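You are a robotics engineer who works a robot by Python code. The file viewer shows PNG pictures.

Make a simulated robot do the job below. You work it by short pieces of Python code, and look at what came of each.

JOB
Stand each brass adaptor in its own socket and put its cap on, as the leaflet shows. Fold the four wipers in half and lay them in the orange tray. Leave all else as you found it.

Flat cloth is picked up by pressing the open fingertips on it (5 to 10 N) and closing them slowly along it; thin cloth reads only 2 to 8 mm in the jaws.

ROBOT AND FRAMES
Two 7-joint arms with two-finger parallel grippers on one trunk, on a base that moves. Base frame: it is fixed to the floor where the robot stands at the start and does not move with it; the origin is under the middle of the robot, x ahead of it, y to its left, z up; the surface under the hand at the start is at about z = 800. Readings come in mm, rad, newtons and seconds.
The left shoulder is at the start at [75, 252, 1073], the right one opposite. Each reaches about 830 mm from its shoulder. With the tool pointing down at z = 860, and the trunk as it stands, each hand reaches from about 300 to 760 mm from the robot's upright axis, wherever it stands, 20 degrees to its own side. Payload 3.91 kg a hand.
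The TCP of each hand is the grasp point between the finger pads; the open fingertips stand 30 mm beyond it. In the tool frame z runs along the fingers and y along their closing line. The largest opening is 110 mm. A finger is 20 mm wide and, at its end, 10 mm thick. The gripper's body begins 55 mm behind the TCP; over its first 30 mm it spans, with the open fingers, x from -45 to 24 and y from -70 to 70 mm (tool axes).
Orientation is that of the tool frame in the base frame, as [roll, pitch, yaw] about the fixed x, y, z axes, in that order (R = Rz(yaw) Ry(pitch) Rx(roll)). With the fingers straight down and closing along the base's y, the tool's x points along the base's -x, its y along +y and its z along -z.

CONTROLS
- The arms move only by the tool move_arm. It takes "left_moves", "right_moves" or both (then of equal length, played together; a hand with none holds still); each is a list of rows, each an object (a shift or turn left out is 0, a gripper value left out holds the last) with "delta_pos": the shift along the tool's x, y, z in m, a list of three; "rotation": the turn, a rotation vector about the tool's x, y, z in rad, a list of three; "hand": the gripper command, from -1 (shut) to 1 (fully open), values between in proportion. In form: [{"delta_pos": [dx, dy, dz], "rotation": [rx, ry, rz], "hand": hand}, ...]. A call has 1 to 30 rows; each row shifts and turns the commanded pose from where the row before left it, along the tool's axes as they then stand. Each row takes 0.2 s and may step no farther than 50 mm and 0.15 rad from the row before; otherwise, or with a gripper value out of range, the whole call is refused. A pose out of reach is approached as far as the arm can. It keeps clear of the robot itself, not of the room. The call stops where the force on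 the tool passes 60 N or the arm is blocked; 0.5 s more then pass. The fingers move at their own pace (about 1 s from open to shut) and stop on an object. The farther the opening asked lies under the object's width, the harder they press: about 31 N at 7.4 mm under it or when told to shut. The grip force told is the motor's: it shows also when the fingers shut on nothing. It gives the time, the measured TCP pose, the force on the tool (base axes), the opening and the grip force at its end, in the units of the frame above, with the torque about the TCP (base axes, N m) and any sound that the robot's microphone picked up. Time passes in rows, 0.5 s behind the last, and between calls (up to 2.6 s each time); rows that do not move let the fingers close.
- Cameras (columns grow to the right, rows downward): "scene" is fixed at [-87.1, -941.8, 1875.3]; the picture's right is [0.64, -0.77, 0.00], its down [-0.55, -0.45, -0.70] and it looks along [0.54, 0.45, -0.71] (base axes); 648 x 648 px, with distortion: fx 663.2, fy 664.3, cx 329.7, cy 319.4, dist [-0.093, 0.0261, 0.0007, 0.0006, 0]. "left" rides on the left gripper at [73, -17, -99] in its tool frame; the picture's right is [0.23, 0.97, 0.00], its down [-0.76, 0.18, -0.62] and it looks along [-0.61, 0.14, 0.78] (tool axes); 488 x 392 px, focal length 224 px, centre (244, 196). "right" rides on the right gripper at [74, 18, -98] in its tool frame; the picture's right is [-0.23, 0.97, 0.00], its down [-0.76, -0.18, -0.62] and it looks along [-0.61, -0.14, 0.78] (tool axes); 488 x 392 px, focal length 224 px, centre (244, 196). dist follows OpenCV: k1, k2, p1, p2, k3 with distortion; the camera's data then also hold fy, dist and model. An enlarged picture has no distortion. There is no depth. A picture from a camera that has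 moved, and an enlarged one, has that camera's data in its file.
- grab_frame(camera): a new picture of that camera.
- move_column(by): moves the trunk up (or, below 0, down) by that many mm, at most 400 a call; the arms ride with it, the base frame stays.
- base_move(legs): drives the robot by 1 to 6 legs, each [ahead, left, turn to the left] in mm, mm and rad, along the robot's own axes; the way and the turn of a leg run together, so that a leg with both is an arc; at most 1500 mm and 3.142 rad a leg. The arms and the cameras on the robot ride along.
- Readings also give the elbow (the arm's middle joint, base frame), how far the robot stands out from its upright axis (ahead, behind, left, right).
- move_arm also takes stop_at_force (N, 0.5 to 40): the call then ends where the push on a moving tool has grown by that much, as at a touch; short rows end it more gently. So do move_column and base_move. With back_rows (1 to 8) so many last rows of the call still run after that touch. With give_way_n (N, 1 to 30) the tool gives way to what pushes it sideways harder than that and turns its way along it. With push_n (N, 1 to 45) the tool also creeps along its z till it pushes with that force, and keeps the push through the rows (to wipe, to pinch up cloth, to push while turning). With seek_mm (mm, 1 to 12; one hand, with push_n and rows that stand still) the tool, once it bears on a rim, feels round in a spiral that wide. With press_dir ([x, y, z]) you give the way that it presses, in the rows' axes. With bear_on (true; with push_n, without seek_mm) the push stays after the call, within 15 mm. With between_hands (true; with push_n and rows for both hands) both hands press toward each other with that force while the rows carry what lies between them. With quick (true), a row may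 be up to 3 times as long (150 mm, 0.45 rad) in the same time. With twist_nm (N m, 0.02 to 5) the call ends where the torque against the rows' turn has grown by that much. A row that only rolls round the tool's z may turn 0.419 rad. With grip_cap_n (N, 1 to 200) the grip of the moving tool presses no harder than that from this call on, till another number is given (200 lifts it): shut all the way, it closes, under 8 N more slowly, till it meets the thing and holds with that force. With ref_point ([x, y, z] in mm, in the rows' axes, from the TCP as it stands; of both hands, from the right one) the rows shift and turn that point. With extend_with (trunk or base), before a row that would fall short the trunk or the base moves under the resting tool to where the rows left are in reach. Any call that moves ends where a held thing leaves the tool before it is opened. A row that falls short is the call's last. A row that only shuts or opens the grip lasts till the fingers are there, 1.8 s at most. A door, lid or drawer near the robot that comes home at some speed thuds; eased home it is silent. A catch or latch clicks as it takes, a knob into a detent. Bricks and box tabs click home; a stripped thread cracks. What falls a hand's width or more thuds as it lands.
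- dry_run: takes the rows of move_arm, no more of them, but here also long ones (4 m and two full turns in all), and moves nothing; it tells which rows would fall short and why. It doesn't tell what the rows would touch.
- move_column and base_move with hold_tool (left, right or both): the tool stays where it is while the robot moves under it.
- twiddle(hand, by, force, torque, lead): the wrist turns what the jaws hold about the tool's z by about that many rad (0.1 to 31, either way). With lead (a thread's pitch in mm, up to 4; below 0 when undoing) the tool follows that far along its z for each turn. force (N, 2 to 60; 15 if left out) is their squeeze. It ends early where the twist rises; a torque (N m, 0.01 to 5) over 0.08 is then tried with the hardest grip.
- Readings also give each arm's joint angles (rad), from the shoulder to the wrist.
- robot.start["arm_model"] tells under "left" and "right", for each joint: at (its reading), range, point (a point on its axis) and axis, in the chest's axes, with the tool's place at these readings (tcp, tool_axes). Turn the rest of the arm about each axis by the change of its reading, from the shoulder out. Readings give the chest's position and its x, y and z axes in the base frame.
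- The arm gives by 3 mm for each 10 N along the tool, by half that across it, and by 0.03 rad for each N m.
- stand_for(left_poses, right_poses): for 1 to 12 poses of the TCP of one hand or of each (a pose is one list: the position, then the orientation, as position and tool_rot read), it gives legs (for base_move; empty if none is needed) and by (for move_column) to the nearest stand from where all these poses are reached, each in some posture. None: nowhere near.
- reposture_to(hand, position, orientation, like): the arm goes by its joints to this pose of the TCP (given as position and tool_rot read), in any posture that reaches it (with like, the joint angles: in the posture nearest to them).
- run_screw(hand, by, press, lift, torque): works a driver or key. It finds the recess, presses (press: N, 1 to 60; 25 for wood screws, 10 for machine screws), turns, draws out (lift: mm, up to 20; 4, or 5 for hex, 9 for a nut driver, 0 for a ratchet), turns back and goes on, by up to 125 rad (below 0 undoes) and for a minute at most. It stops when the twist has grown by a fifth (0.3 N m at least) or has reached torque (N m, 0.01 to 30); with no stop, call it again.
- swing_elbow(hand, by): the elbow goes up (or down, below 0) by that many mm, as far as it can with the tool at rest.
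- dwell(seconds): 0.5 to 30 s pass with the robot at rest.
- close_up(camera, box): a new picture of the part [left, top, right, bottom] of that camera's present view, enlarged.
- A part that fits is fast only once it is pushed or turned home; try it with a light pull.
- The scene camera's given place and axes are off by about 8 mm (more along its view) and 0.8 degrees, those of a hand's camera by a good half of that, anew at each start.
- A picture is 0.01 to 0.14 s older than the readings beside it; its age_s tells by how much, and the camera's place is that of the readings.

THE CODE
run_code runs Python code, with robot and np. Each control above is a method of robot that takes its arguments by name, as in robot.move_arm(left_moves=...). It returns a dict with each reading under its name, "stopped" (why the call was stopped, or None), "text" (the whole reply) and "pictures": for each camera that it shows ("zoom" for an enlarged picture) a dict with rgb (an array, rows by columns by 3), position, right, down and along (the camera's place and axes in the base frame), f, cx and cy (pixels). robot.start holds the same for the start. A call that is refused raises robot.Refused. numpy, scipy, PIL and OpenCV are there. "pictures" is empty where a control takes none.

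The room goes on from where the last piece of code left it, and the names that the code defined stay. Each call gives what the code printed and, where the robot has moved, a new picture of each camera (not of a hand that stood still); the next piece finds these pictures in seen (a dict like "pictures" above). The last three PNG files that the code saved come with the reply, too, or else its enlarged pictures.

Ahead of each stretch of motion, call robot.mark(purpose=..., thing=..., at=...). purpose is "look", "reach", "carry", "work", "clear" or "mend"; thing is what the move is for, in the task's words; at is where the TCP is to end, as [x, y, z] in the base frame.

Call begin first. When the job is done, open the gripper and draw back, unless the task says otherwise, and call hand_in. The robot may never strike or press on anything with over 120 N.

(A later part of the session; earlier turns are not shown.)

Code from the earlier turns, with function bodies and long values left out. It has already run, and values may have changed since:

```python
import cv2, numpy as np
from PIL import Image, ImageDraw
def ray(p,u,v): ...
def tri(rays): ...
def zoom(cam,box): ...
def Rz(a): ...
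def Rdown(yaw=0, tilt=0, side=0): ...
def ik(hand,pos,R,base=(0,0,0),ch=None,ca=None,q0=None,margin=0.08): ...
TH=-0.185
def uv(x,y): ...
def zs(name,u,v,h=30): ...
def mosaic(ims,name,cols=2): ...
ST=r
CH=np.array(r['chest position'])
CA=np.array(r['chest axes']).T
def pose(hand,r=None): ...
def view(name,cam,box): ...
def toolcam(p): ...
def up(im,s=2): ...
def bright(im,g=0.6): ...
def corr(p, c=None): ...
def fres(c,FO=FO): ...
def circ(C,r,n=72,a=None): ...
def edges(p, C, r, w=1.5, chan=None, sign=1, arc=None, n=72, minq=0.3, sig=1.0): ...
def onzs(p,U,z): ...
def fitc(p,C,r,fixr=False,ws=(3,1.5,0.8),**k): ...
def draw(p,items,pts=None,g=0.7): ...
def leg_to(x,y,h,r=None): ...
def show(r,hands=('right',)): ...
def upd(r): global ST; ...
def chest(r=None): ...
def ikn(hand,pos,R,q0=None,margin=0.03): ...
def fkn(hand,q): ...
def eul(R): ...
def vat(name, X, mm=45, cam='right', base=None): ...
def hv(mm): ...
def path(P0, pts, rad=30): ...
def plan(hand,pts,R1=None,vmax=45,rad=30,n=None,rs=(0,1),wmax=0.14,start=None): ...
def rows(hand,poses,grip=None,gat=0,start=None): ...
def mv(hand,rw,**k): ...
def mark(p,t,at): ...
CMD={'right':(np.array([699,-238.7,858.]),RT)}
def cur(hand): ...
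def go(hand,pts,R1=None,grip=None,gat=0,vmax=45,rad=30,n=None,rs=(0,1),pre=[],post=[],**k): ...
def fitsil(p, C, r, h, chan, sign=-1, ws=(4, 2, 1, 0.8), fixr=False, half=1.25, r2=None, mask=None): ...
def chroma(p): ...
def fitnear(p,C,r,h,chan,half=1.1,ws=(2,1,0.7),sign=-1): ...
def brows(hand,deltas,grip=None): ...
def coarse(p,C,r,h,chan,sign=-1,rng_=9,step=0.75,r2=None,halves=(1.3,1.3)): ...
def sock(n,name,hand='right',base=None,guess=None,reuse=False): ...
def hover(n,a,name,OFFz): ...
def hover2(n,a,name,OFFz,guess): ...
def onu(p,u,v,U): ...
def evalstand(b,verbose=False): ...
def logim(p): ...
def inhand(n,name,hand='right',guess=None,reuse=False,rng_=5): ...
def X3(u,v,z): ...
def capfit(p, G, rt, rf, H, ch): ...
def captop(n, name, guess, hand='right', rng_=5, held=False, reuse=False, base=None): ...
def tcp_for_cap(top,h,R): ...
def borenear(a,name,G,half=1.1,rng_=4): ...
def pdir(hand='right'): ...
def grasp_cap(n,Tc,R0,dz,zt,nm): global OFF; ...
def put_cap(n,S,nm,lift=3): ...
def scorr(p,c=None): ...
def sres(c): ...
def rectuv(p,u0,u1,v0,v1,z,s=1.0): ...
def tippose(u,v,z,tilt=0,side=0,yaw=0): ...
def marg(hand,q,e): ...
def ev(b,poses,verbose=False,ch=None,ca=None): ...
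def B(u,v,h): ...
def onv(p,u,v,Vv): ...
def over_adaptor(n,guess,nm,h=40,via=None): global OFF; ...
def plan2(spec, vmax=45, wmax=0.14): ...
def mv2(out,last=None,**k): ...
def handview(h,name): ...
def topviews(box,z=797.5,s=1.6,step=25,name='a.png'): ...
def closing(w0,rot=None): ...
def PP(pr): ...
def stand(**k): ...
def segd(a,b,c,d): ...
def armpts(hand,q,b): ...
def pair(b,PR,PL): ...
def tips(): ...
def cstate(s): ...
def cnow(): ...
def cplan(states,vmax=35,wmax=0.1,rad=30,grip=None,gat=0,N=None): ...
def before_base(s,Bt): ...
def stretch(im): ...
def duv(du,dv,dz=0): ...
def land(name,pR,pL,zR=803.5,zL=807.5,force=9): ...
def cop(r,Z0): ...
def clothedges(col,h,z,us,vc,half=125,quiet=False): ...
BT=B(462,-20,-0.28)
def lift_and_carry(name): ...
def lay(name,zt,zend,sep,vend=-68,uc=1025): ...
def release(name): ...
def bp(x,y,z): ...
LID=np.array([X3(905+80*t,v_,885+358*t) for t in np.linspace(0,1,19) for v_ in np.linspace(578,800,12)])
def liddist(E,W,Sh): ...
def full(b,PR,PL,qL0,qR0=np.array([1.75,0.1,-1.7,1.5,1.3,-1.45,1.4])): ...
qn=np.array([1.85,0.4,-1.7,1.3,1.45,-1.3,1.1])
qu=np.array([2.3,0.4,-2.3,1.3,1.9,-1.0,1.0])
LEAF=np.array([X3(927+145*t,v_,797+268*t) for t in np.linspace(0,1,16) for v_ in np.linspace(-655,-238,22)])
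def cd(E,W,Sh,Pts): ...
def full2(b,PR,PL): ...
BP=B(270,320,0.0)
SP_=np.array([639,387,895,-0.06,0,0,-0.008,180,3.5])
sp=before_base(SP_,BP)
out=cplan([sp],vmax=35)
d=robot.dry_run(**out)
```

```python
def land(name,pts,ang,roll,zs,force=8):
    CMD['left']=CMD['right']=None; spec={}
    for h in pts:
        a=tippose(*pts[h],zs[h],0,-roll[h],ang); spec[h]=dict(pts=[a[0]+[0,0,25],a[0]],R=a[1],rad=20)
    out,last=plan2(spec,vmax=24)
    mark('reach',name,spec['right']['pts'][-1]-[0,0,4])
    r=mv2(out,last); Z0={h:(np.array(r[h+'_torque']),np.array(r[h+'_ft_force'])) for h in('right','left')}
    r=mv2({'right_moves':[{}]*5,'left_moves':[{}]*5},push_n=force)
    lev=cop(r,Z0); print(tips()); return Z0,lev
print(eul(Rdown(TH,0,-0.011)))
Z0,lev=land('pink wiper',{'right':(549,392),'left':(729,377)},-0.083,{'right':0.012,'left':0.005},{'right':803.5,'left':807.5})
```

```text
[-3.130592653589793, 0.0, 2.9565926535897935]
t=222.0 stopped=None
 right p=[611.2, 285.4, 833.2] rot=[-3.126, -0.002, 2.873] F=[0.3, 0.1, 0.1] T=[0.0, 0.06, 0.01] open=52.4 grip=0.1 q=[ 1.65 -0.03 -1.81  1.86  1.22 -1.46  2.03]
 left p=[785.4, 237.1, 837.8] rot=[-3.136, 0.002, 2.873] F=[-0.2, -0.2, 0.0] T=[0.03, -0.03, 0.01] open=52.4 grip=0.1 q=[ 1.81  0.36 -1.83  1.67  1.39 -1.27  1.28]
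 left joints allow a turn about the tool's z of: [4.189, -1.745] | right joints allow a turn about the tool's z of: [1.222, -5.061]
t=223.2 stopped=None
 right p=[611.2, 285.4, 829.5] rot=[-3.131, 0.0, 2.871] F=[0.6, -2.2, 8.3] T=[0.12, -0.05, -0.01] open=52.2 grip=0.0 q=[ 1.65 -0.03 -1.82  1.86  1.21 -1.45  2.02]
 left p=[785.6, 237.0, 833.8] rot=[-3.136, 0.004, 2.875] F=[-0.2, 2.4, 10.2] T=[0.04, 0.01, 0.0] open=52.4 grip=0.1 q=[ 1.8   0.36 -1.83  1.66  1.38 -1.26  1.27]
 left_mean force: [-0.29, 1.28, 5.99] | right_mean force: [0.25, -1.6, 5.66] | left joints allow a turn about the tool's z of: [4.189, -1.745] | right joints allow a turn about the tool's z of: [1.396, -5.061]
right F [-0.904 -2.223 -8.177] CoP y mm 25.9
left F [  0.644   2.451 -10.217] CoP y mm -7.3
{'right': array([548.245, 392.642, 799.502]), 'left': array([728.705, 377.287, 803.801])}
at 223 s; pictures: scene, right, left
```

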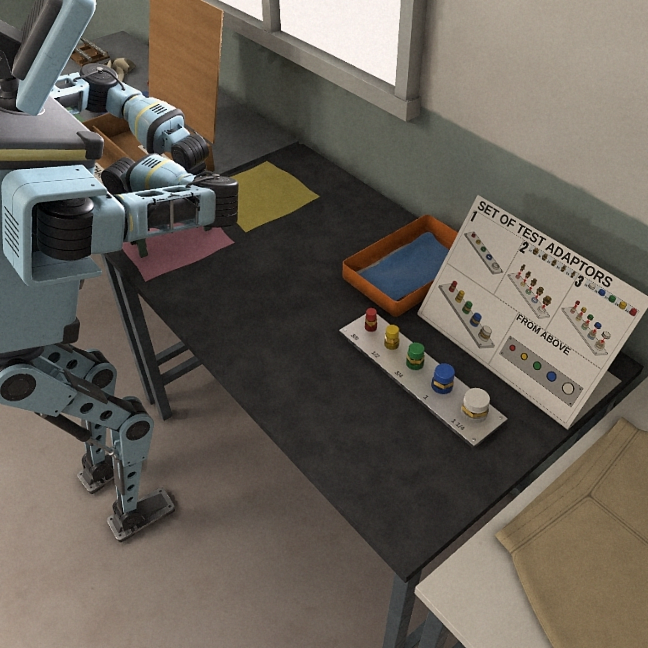

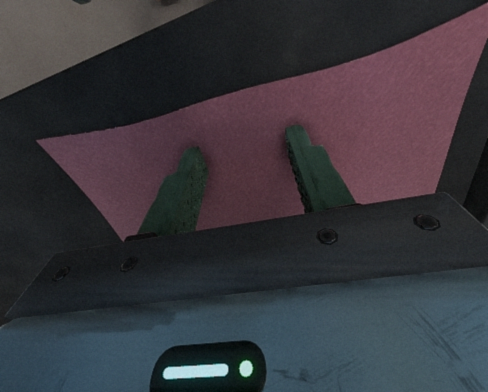

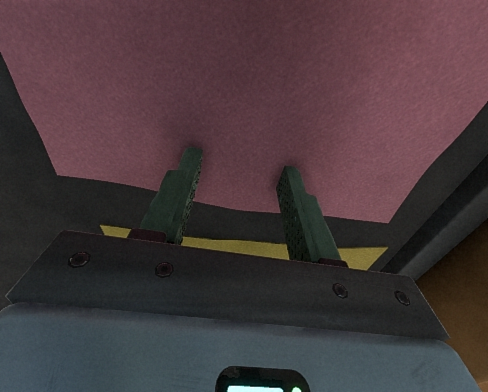

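```python
mark('work','pink wiper',pose('right')[0])
r=mv2({'right_moves':[{'rotation':[-0.009,0,0]},{},{}],'left_moves':[{},{},{}]},push_n=8); lev=cop(r,Z0)
def ridge(col,uR,vR,uL,vL,half):
    clothedges(col,'right',798,uR,vR,half); clothedges(col,'left',801,uL,vL,half)
    a=view('tmpa','right',[120,60,370,260]); b=view('tmpb','left',[120,60,370,260]); mosaic([bright(a['rgb']),bright(b['rgb'])],'a.png')
if max(abs(v) for v in lev.values())<16:
    cl=[{'hand':hv(w)} for w in (46,40,34,28)]
    r=mv2({'right_moves':cl,'left_moves':cl},push_n=8); cop(r,Z0)
    ridge((1,-.5,0),[525,549,580],392,[700,729,745],377,116)
```

```text
t=224.1 stopped=None
 right p=[611.1, 285.3, 829.5] rot=[-3.133, 0.002, 2.873] F=[0.6, -1.1, 4.6] T=[0.04, -0.03, 0.0] open=52.2 grip=0.0 q=[ 1.65 -0.02 -1.82  1.86  1.2  -1.45  2.03]
 left p=[785.6, 237.0, 833.8] rot=[-3.136, 0.004, 2.875] F=[-0.7, 1.7, 8.1] T=[0.06, -0.02, 0.01] open=52.4 grip=0.2 q=[ 1.8   0.36 -1.83  1.66  1.38 -1.26  1.27]
 left_mean force: [-0.52, 1.84, 7.53] | right_mean force: [0.36, -1.81, 7.75] | left joints allow a turn about the tool's z of: [4.189, -1.745] | right joints allow a turn about the tool's z of: [1.396, -5.061]
right F [-0.617 -1.116 -4.489] CoP y mm 21.4
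left F [ 0.95   1.656 -8.113] CoP y mm -2.9
at 224 s; pictures: scene
```

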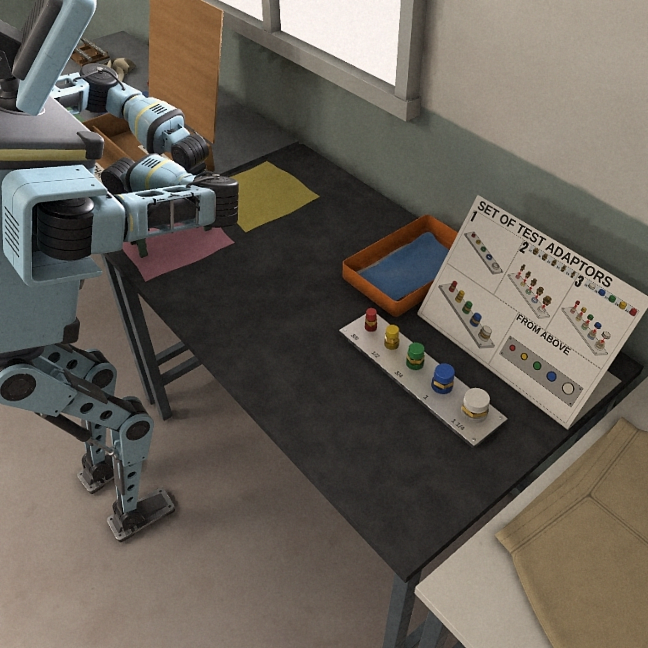

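```python
r=mv2({'right_moves':[{'rotation':[-0.004,0,0]},{},{}],'left_moves':[{},{},{}]},push_n=8); lev=cop(r,Z0)
if max(abs(v) for v in lev.values())<17:
    cl=[{'hand':hv(w)} for w in (46,40,34,28)]
    r=mv2({'right_moves':cl,'left_moves':cl},push_n=8); cop(r,Z0)
    ridge((1,-.5,0),[525,549,580],392,[700,729,745],377,116)
```

```text
t=224.9 stopped=None
 right p=[611.0, 285.3, 829.5] rot=[-3.136, 0.003, 2.874] F=[0.7, -1.3, 6.5] T=[-0.12, 0.05, 0.0] open=52.4 grip=0.1 q=[ 1.65 -0.02 -1.82  1.86  1.2  -1.45  2.03]
 left p=[785.6, 237.0, 833.8] rot=[-3.136, 0.004, 2.875] F=[-1.1, 1.8, 9.7] T=[0.09, 0.01, 0.01] open=52.4 grip=0.1 q=[ 1.8   0.36 -1.83  1.66  1.38 -1.26  1.27]
 left_mean force: [-0.68, 1.59, 7.48] | right_mean force: [0.42, -1.13, 7.67] | left joints allow a turn about the tool's z of: [4.189, -1.745] | right joints allow a turn about the tool's z of: [1.396, -5.061]
right F [-0.775 -1.28  -6.391] CoP y mm -11.7
left F [ 1.356  1.638 -9.715] CoP y mm -0.2
t=226.6 stopped=stopped in row 3 (left hand): the held thing left the tool; the commanded pose is now the measured one
 right p=[610.8, 284.3, 829.7] rot=[-3.136, -0.002, 2.876] F=[0.0, -0.2, 0.3] T=[0.02, 0.0, 0.0] open=32.1 grip=0.0 q=[ 1.65 -0.02 -1.81  1.86  1.2  -1.45  2.02]
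 left p=[785.7, 236.5, 834.1] rot=[3.141, 0.002, 2.873] F=[0.1, 0.3, 1.4] T=[0.03, 0.01, 0.01] open=33.8 grip=0.5 q=[ 1.8   0.35 -1.83  1.66  1.38 -1.27  1.28]
 left_mean force: [0.18, 0.73, 7.49] | right_mean force: [-0.87, -2.81, 8.48] | left joints allow a turn about the tool's z of: [4.189, -1.745] | right joints allow a turn about the tool's z of: [1.396, -5.061] | stopped in row 3 (left hand): the held thing left the tool; the commanded pose is now the measured one
right F [ 0.211 -0.369 -0.198] CoP y mm 233.6
left F [-0.159  0.563 -1.399] CoP y mm -19.6
right
[[525.  516.8 276.2 396.5 240.5]
 [549.  512.8 274.8 393.8 238. ]
 [580.  510.2 270.8 390.5 239.5]]
left
[[700.  493.2 257.2 375.2 236. ]
 [729.  491.2 257.8 374.5 233.5]
 [745.  491.2 257.2 374.2 234. ]]
at 227 s; pictures: scene, right, left, a.png
```

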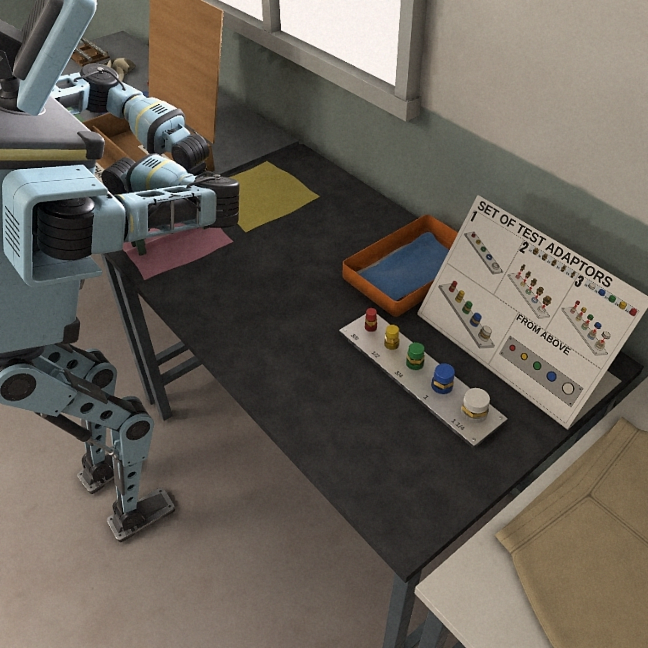

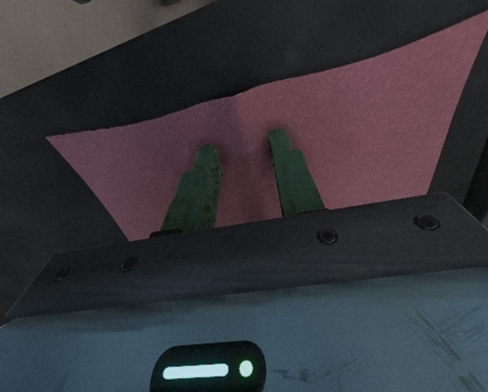

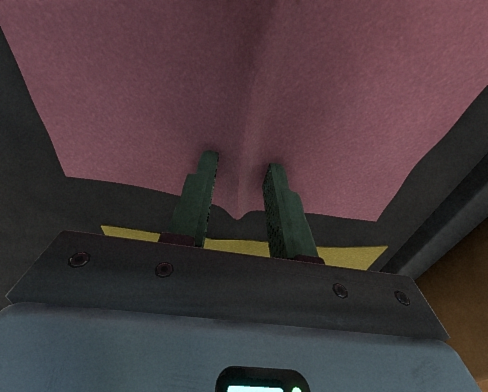

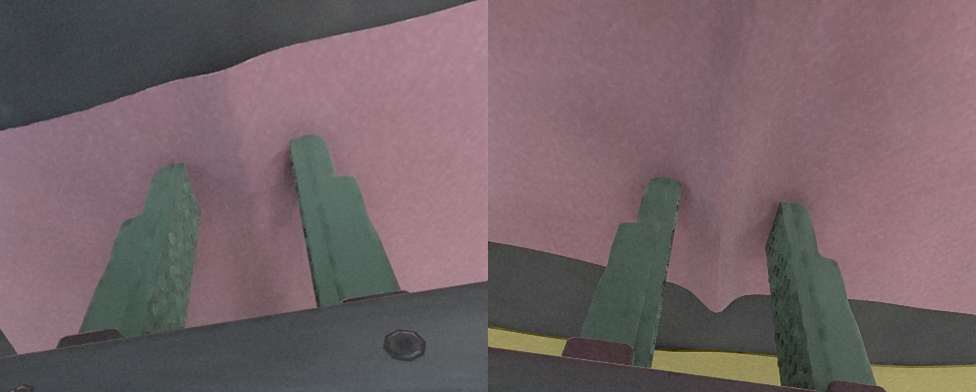

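```python
cl=[{},{}]+[{'hand':hv(w)} for w in (26,19,12,0)]
r=mv2({'right_moves':cl,'left_moves':cl},push_n=8)
ridge((1,-.5,0),[525,549,580],392,[700,729,745],376,106); print(tips())
```

```text
t=233.2 stopped=None
 right p=[611.1, 285.1, 829.3] rot=[-3.136, -0.002, 2.876] F=[-0.9, 0.0, 7.0] T=[0.0, 0.06, -0.01] open=3.0 grip=3.0 q=[ 1.64 -0.02 -1.81  1.86  1.2  -1.45  2.02]
 left p=[785.6, 236.2, 834.0] rot=[-3.138, 0.002, 2.875] F=[-2.0, 0.5, 9.3] T=[0.02, -0.05, 0.01] open=2.3 grip=30.8 q=[ 1.79  0.35 -1.83  1.66  1.38 -1.27  1.27]
 left_mean force: [-1.61, 0.73, 7.8] | right_mean force: [-0.3, -0.94, 7.91] | left joints allow a turn about the tool's z of: [4.189, -1.745] | right joints allow a turn about the tool's z of: [1.396, -5.061]
right
[[525.  503.2 288.2 395.8 215. ]
 [549.  500.2 286.8 393.5 213.5]
 [580.  498.2 282.2 390.2 216. ]]
left
[[700.  483.2 268.2 375.8 215. ]
 [729.  481.8 268.8 375.2 213. ]
 [745.  482.2 267.8 375.  214.5]]
{'right': array([548.156, 392.482, 799.301]), 'left': array([728.798, 376.566, 804.   ])}
at 233 s; pictures: scene, right, left, a.png
```

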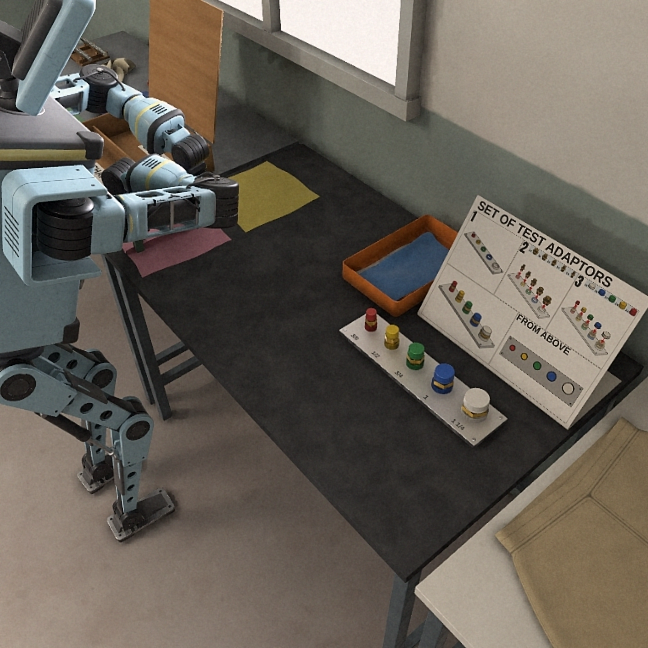

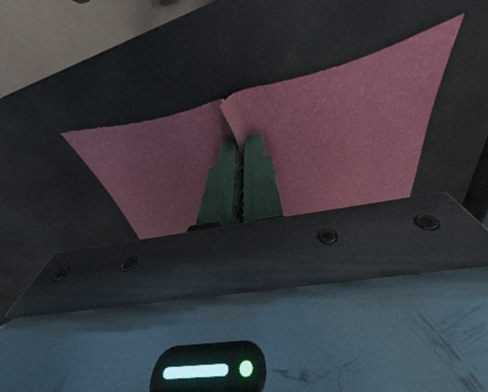

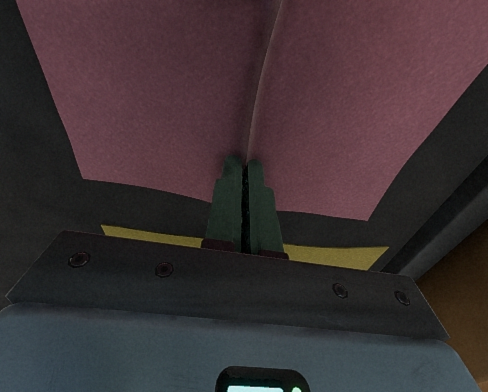

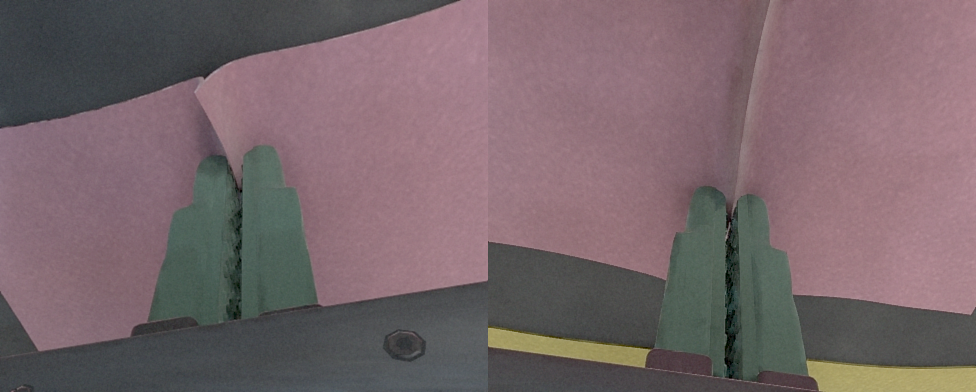

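```python
def lift_and_carry(name):
    s=cnow(); print(s); sep=s[7]-2.5
    SA=np.array([1022,-148,978,0,0.2,0.15,-0.4,sep,2.5]); sp=before_base(SA,BT); print(sp)
    a=s.copy(); a[2]=965; a[7]=s[7]-1.5; a[6]=0
    out=cplan([a,sp],vmax=28,rad=45,grip=0); d=robot.dry_run(**out); print(len(out['right_moves']),d['text'])
    if 'every row' not in d['text']: return None
    mark('work',name,cstate(sp)['right'][0])
    r=mv2(out)
    if r['stopped'] is None and 1<r['right_opening']<8 and 1<r['left_opening']<8:
        mark('carry',name,cstate(SA)['right'][0])
        r=upd(robot.base_move(legs=[leg_to(*BT)])); show(r,('right','left')); print(uv(*r['robot x, y, heading'][:2]),r['robot x, y, heading'][2]-TH); print(cnow())
    return sep
sep=lift_and_carry('pink wiper')
z=zoom('scene',[300,150,480,330]); Image.fromarray(bright(z['rgb'],0.8)).save('c.png')
```

```text
[638.477 384.524 799.301  -0.088  -0.002   0.002  -0.005 181.342   4.7  ]
[842.329 347.032 978.      0.281   0.2     0.15   -0.4   178.842   2.5  ]
16 every row is in reach
t=236.8 stopped=None
 right p=[797.3, 188.2, 1001.2] rot=[-2.742, 0.203, -3.044] F=[0.6, 0.1, -0.1] T=[0.01, -0.01, 0.01] open=2.3 grip=30.8 q=[ 2.09  0.01 -1.73  1.56  1.39 -1.74  1.28]
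 left p=[975.9, 205.4, 1004.4] rot=[-2.742, 0.15, -3.047] F=[-1.9, 0.3, -0.2] T=[-0.02, -0.12, 0.02] open=2.3 grip=31.2 q=[ 1.92  0.34 -1.51  1.16  1.57 -1.18  1.06]
 left joints allow a turn about the tool's z of: [4.014, -1.92] | right joints allow a turn about the tool's z of: [1.745, -4.189]
t=240.3 stopped=None
 right p=[879.9, -302.9, 1001.4] rot=[-2.742, 0.203, 2.956] F=[0.9, -0.2, 0.0] T=[0.04, 0.04, 0.03] open=2.3 grip=31.1 q=[ 2.09  0.01 -1.73  1.56  1.39 -1.74  1.28]
 left p=[1056.3, -335.4, 1003.9] rot=[-2.744, 0.15, 2.953] F=[-1.8, 0.9, 0.2] T=[-0.06, -0.1, 0.06] open=2.3 grip=30.9 q=[ 1.92  0.34 -1.51  1.16  1.57 -1.18  1.06]
[454.832 -13.974] -0.286
[1015.115 -147.278  974.331    0.003    0.201    0.147   -0.399  177.896    2.22 ]
at 240 s; pictures: scene, right, left, c.png
```

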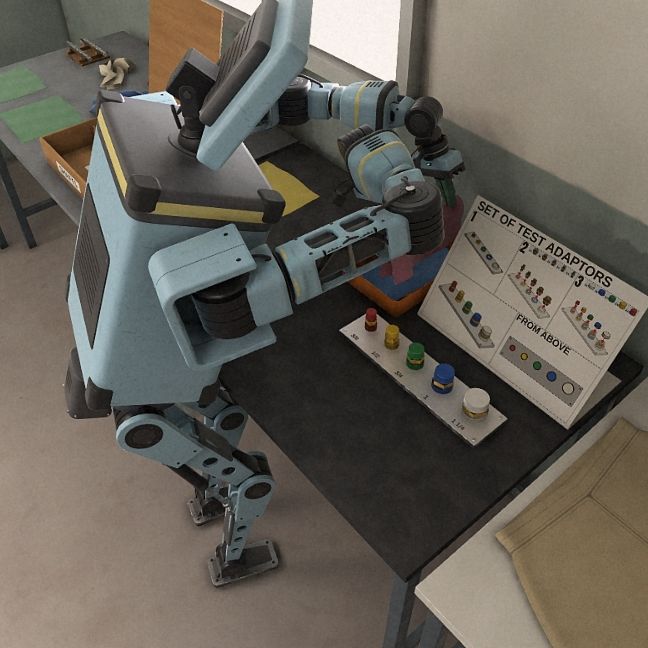

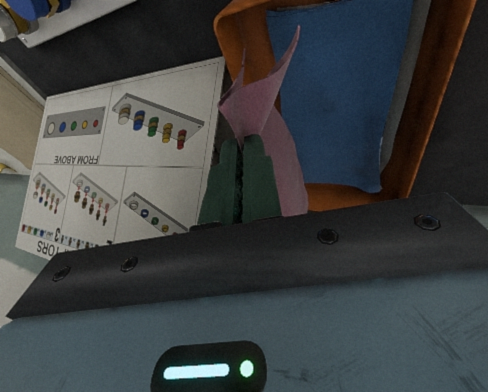

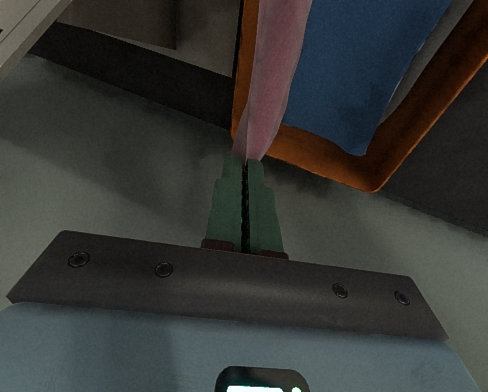

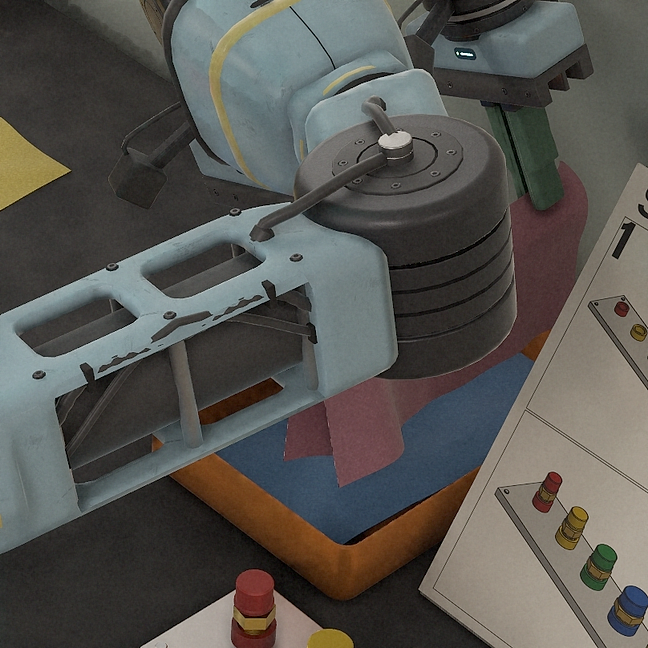

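```python
pr_=handview('right','r52')
a=view('tmpa','right',[190,0,350,170]); Image.fromarray(up(bright(a['rgb']),1.3)).save('a.png')
for a,b in (((339,487),(245,43)),((285,459),(298,25))):
    X,e=tri([ray(scorr(z),*a),ray(pr_,*b)]); print('corner',uv(*X[:2]),X[2],e)
```

```text
corner [ 901.39  -179.149] 865.9887558237889 [1.0050211491325978, 1.0050211491326901]
corner [ 898.355 -133.864] 861.115647523456 [0.13058580122092842, 0.13058580122109453]
at 241 s; pictures: a.png
```

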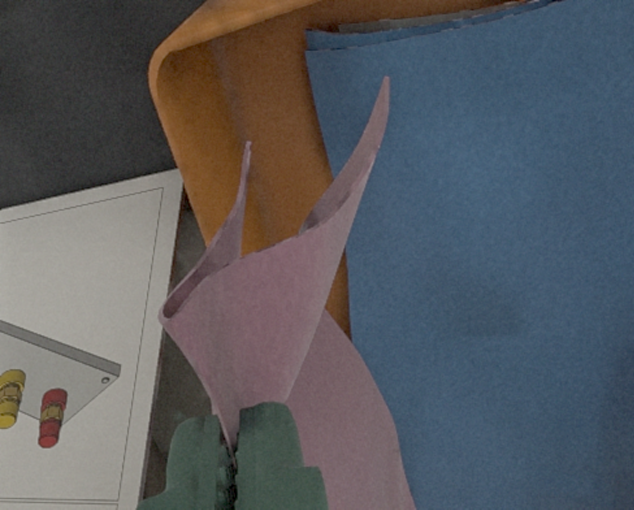

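```python
def lay(name,zt,zend,sep,vend=-68,uc=1025,vin=-175):
    S1=[uc,vin,zt+22,0,0.2,0.15,-0.43,sep-0.5,2.5]; S2=[uc,-195,zt+4,0,0.2,0.15,-0.45,sep-0.5,2.5]
    S3=[uc,-158,zt-14,0,0.2,0.15,-0.43,sep,2.5]; S4=[uc,vend,zend,0,0.2,0.15,-0.35,sep,3]
    out=cplan([S1,S2,S3,S4],vmax=13,rad=12); d=robot.dry_run(**out); print(len(out['right_moves']),d['text'])
    if 'every row' not in d['text']: return
    mark('carry',name,cstate(S4)['right'][0])
    r=mv2(out); print(cnow())
    z=zoom('scene',[330,180,480,330]); Image.fromarray(bright(z['rgb'],0.8)).save('c.png')
    topviews((850,1220,-270,30),z=808,s=1.7,step=50,name='b.png')
lay('pink wiper',919,825,178.5,uc=1023,vin=-166)
```

```text
20 every row is in reach
t=245.6 stopped=None
 right p=[901.2, -227.0, 852.6] rot=[-2.789, 0.202, 2.96] F=[0.9, -0.3, 0.1] T=[0.01, 0.04, 0.04] open=2.3 grip=30.7 q=[ 1.8  -0.24 -1.87  1.23  1.2  -1.55  1.3 ]
 left p=[1079.3, -260.3, 855.7] rot=[-2.789, 0.147, 2.957] F=[-1.6, 0.7, -0.1] T=[-0.08, -0.08, 0.04] open=2.3 grip=31.3 q=[ 1.69  0.47 -1.56  1.18  1.47 -1.    0.96]
 left joints allow a turn about the tool's z of: [3.84, -2.094] | right joints allow a turn about the tool's z of: [1.745, -3.491]
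[1023.077  -67.689  825.018    0.       0.203    0.147   -0.352  179.631    2.831]
at 246 s; pictures: scene, right, left, c.png, b.png
```

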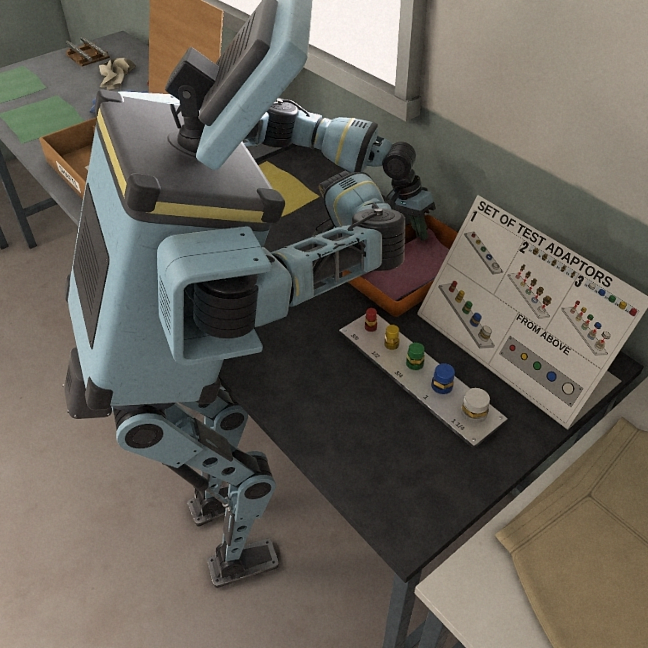

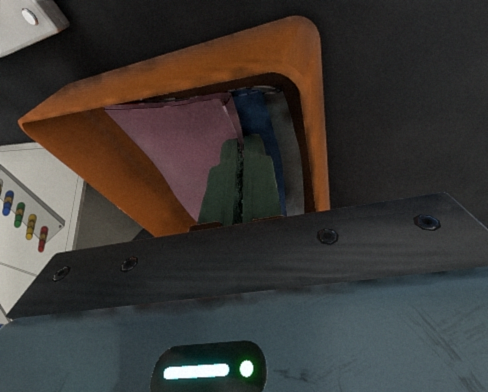

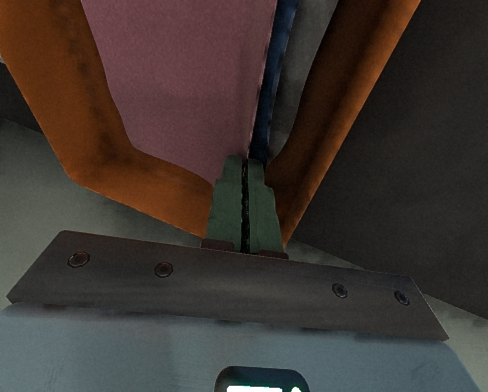

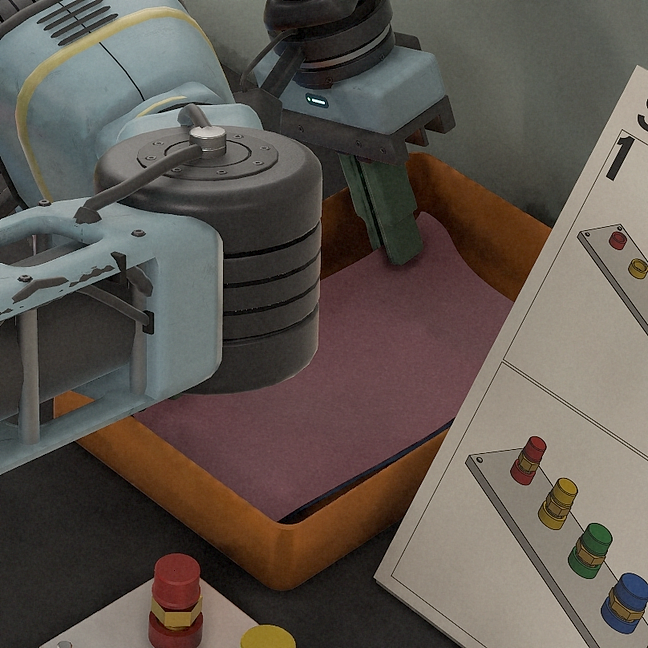

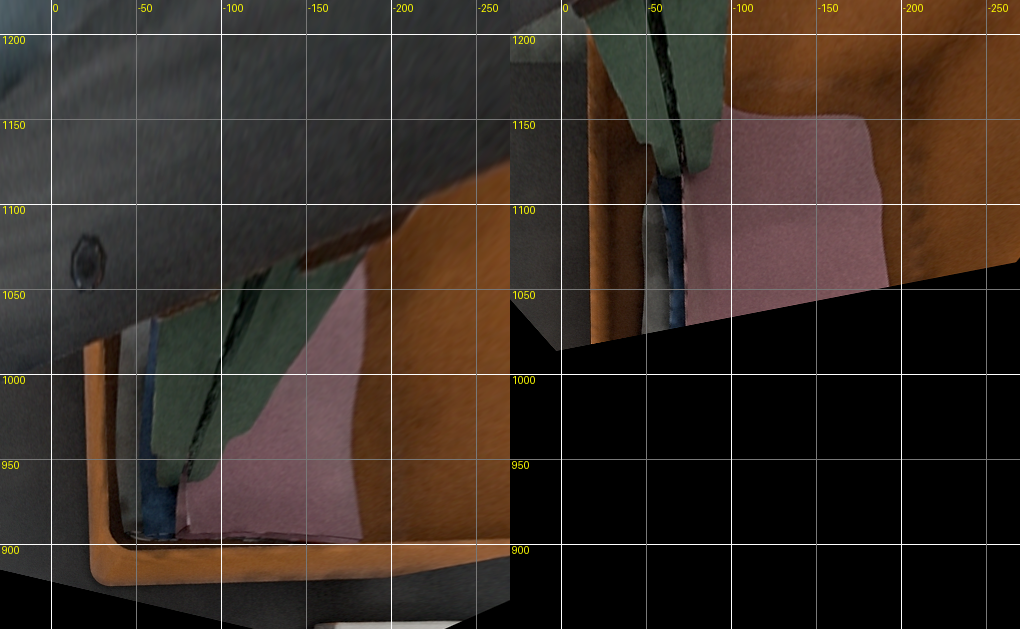

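```python
import inspect
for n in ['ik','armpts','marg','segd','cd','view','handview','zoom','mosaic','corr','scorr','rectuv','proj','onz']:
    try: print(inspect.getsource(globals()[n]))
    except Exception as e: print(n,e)
print(ST['text']); print(LID,LEAF,CH,CA); print(tips())
```

```text
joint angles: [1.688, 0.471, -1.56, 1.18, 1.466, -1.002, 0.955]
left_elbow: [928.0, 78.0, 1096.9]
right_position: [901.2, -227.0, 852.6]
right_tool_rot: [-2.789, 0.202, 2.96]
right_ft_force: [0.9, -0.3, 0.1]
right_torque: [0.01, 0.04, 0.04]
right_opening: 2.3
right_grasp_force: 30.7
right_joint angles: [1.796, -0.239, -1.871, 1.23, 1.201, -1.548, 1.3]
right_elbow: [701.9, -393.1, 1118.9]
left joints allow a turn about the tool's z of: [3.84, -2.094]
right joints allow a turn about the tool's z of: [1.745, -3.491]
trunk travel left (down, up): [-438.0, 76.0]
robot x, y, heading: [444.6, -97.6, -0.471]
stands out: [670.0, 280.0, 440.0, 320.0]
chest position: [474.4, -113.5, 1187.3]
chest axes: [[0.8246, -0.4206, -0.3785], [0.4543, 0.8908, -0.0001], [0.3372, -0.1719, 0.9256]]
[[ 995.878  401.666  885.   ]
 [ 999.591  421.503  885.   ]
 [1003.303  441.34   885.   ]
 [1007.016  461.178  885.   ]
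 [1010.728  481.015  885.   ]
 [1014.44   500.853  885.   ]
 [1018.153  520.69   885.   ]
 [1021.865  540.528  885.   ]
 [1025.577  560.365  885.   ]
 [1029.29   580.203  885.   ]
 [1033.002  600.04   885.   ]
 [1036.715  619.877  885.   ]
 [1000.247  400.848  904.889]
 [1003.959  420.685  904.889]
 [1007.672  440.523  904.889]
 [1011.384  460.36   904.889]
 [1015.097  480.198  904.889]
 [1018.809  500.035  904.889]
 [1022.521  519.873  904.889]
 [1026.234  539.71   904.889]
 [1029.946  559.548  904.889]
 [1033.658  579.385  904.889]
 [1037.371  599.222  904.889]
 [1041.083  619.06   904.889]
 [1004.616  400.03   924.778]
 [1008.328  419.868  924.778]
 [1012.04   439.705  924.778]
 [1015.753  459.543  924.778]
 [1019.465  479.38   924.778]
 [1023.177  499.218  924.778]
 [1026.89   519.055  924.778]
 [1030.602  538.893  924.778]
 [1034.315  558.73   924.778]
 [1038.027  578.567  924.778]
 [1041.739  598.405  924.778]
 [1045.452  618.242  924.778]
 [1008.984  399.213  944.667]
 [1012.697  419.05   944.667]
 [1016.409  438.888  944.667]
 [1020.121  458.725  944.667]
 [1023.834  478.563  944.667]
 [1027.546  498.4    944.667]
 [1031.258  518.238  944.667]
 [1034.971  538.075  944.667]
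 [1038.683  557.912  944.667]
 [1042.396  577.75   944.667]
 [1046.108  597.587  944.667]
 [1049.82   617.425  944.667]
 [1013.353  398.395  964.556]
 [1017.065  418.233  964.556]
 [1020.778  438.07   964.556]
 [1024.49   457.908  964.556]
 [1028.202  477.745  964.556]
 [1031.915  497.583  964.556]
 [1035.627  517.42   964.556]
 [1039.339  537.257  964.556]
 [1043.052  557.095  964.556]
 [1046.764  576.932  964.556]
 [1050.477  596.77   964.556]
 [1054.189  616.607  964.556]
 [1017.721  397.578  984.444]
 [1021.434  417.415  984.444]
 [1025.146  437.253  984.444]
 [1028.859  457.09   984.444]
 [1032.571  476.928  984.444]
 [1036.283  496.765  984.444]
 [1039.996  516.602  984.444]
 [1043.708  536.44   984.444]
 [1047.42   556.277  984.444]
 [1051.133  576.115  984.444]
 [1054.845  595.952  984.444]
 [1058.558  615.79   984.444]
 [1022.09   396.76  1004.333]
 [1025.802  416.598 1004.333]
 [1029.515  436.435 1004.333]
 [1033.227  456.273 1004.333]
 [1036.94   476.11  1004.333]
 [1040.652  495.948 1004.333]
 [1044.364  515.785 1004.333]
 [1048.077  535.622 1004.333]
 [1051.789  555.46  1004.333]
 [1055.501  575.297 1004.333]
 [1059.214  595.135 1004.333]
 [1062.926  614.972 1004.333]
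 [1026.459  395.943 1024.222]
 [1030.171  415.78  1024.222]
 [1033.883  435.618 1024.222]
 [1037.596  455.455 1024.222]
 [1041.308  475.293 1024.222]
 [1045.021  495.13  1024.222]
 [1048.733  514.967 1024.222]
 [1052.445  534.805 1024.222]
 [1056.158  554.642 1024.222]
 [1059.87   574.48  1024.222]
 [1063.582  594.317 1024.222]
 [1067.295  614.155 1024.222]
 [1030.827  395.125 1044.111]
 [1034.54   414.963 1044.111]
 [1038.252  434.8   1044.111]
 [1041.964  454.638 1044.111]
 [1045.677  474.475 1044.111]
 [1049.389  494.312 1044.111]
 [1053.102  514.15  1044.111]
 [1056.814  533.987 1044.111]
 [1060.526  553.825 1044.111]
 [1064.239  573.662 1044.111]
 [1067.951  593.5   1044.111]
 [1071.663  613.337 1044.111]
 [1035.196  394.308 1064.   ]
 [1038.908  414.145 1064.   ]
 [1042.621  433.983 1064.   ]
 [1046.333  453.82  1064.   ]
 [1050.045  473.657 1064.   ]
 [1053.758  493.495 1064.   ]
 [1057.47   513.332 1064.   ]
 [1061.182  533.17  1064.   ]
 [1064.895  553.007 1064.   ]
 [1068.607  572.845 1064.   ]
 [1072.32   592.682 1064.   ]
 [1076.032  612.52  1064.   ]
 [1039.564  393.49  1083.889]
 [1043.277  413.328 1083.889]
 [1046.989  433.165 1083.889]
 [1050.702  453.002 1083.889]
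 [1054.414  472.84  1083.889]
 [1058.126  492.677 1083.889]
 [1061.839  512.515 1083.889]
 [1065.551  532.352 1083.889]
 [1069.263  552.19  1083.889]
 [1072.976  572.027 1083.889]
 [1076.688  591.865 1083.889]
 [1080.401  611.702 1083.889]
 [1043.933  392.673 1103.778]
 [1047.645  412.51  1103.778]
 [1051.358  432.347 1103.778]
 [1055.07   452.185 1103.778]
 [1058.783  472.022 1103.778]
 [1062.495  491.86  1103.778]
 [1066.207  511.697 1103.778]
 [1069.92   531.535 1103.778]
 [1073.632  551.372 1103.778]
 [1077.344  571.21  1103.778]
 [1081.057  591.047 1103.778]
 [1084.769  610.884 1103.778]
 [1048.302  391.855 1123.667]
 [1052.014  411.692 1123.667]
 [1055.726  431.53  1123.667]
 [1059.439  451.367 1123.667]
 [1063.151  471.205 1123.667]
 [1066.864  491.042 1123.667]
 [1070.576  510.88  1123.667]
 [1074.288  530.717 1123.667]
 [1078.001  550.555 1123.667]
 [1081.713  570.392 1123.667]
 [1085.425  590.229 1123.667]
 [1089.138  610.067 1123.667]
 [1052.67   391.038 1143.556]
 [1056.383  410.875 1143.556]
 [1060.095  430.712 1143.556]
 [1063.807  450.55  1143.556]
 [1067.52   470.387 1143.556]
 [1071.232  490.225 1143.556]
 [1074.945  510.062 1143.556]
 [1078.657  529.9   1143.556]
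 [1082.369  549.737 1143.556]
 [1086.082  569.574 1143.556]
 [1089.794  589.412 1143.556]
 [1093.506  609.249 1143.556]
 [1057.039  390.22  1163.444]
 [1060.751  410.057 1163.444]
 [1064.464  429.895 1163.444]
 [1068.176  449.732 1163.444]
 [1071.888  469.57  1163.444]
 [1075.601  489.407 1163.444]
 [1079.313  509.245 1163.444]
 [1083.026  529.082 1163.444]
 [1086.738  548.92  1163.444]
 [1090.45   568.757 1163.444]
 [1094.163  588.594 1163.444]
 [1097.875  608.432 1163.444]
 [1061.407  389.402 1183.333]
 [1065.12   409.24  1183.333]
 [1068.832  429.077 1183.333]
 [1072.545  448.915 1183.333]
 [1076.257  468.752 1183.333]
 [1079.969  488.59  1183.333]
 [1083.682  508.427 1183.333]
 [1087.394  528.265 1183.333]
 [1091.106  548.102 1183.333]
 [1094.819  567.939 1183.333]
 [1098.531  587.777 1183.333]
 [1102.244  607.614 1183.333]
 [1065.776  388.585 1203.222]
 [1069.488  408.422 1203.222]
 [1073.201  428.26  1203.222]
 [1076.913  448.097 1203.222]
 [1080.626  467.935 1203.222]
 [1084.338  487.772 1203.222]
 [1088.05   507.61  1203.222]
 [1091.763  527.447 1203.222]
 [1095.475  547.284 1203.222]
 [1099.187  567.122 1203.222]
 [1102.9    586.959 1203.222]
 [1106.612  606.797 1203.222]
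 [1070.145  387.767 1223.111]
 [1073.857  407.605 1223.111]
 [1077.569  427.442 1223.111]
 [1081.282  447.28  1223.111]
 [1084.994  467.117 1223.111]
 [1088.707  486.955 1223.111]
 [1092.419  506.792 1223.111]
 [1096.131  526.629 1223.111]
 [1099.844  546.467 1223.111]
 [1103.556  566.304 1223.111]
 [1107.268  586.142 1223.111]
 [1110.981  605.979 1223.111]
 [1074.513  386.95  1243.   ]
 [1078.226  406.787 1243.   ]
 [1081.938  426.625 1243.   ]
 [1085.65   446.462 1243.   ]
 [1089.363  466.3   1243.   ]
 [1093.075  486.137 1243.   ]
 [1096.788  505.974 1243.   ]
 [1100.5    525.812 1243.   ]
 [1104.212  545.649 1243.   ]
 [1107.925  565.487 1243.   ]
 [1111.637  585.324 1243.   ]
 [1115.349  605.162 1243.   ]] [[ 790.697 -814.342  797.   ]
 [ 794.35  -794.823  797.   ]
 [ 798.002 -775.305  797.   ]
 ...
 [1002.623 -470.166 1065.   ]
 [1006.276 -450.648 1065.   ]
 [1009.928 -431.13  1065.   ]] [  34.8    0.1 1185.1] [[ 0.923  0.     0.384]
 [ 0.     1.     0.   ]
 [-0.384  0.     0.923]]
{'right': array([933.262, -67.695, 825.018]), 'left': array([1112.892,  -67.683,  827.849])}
at 246 s; pictures: none, as the robot has not moved
```

```python
release('pink wiper')
```

```text
t=246.2 stopped=None
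 right p=[901.2, -227.2, 852.7] rot=[-2.796, 0.196, 2.958] F=[-0.1, -0.1, 0.2] T=[0.03, 0.02, 0.03] open=15.2 grip=0.1 q=[ 1.79 -0.24 -1.87  1.23  1.21 -1.54  1.29]
 left p=[1079.3, -260.4, 855.9] rot=[-2.789, 0.147, 2.957] F=[-0.9, 0.9, 0.1] T=[-0.12, -0.12, 0.03] open=15.2 grip=0.2 q=[ 1.69  0.47 -1.56  1.18  1.47 -1.    0.96]
 left_mean force: [-1.24, 0.85, -0.06] | right_mean force: [0.32, -0.13, 0.12] | left joints allow a turn about the tool's z of: [3.84, -2.094] | right joints allow a turn about the tool's z of: [1.745, -3.491]
t=248.2 stopped=None
 right p=[884.5, -209.3, 970.3] rot=[-3.088, 0.058, 2.955] F=[0.0, -0.1, 0.0] T=[0.02, 0.01, 0.0] open=52.2 grip=0.1 q=[ 1.93 -0.08 -1.59  1.44  1.47 -1.58  1.23]
 left p=[1060.9, -244.0, 973.4] rot=[-3.095, 0.056, 2.956] F=[-0.1, 0.2, 0.3] T=[-0.02, -0.04, 0.0] open=52.2 grip=0.0 q=[ 1.96  0.41 -1.61  1.22  1.55 -1.46  1.1 ]
 left joints allow a turn about the tool's z of: [4.014, -1.92] | right joints allow a turn about the tool's z of: [1.745, -4.189]
at 248 s; pictures: scene, right, left, c.png, b.png, a.png
```

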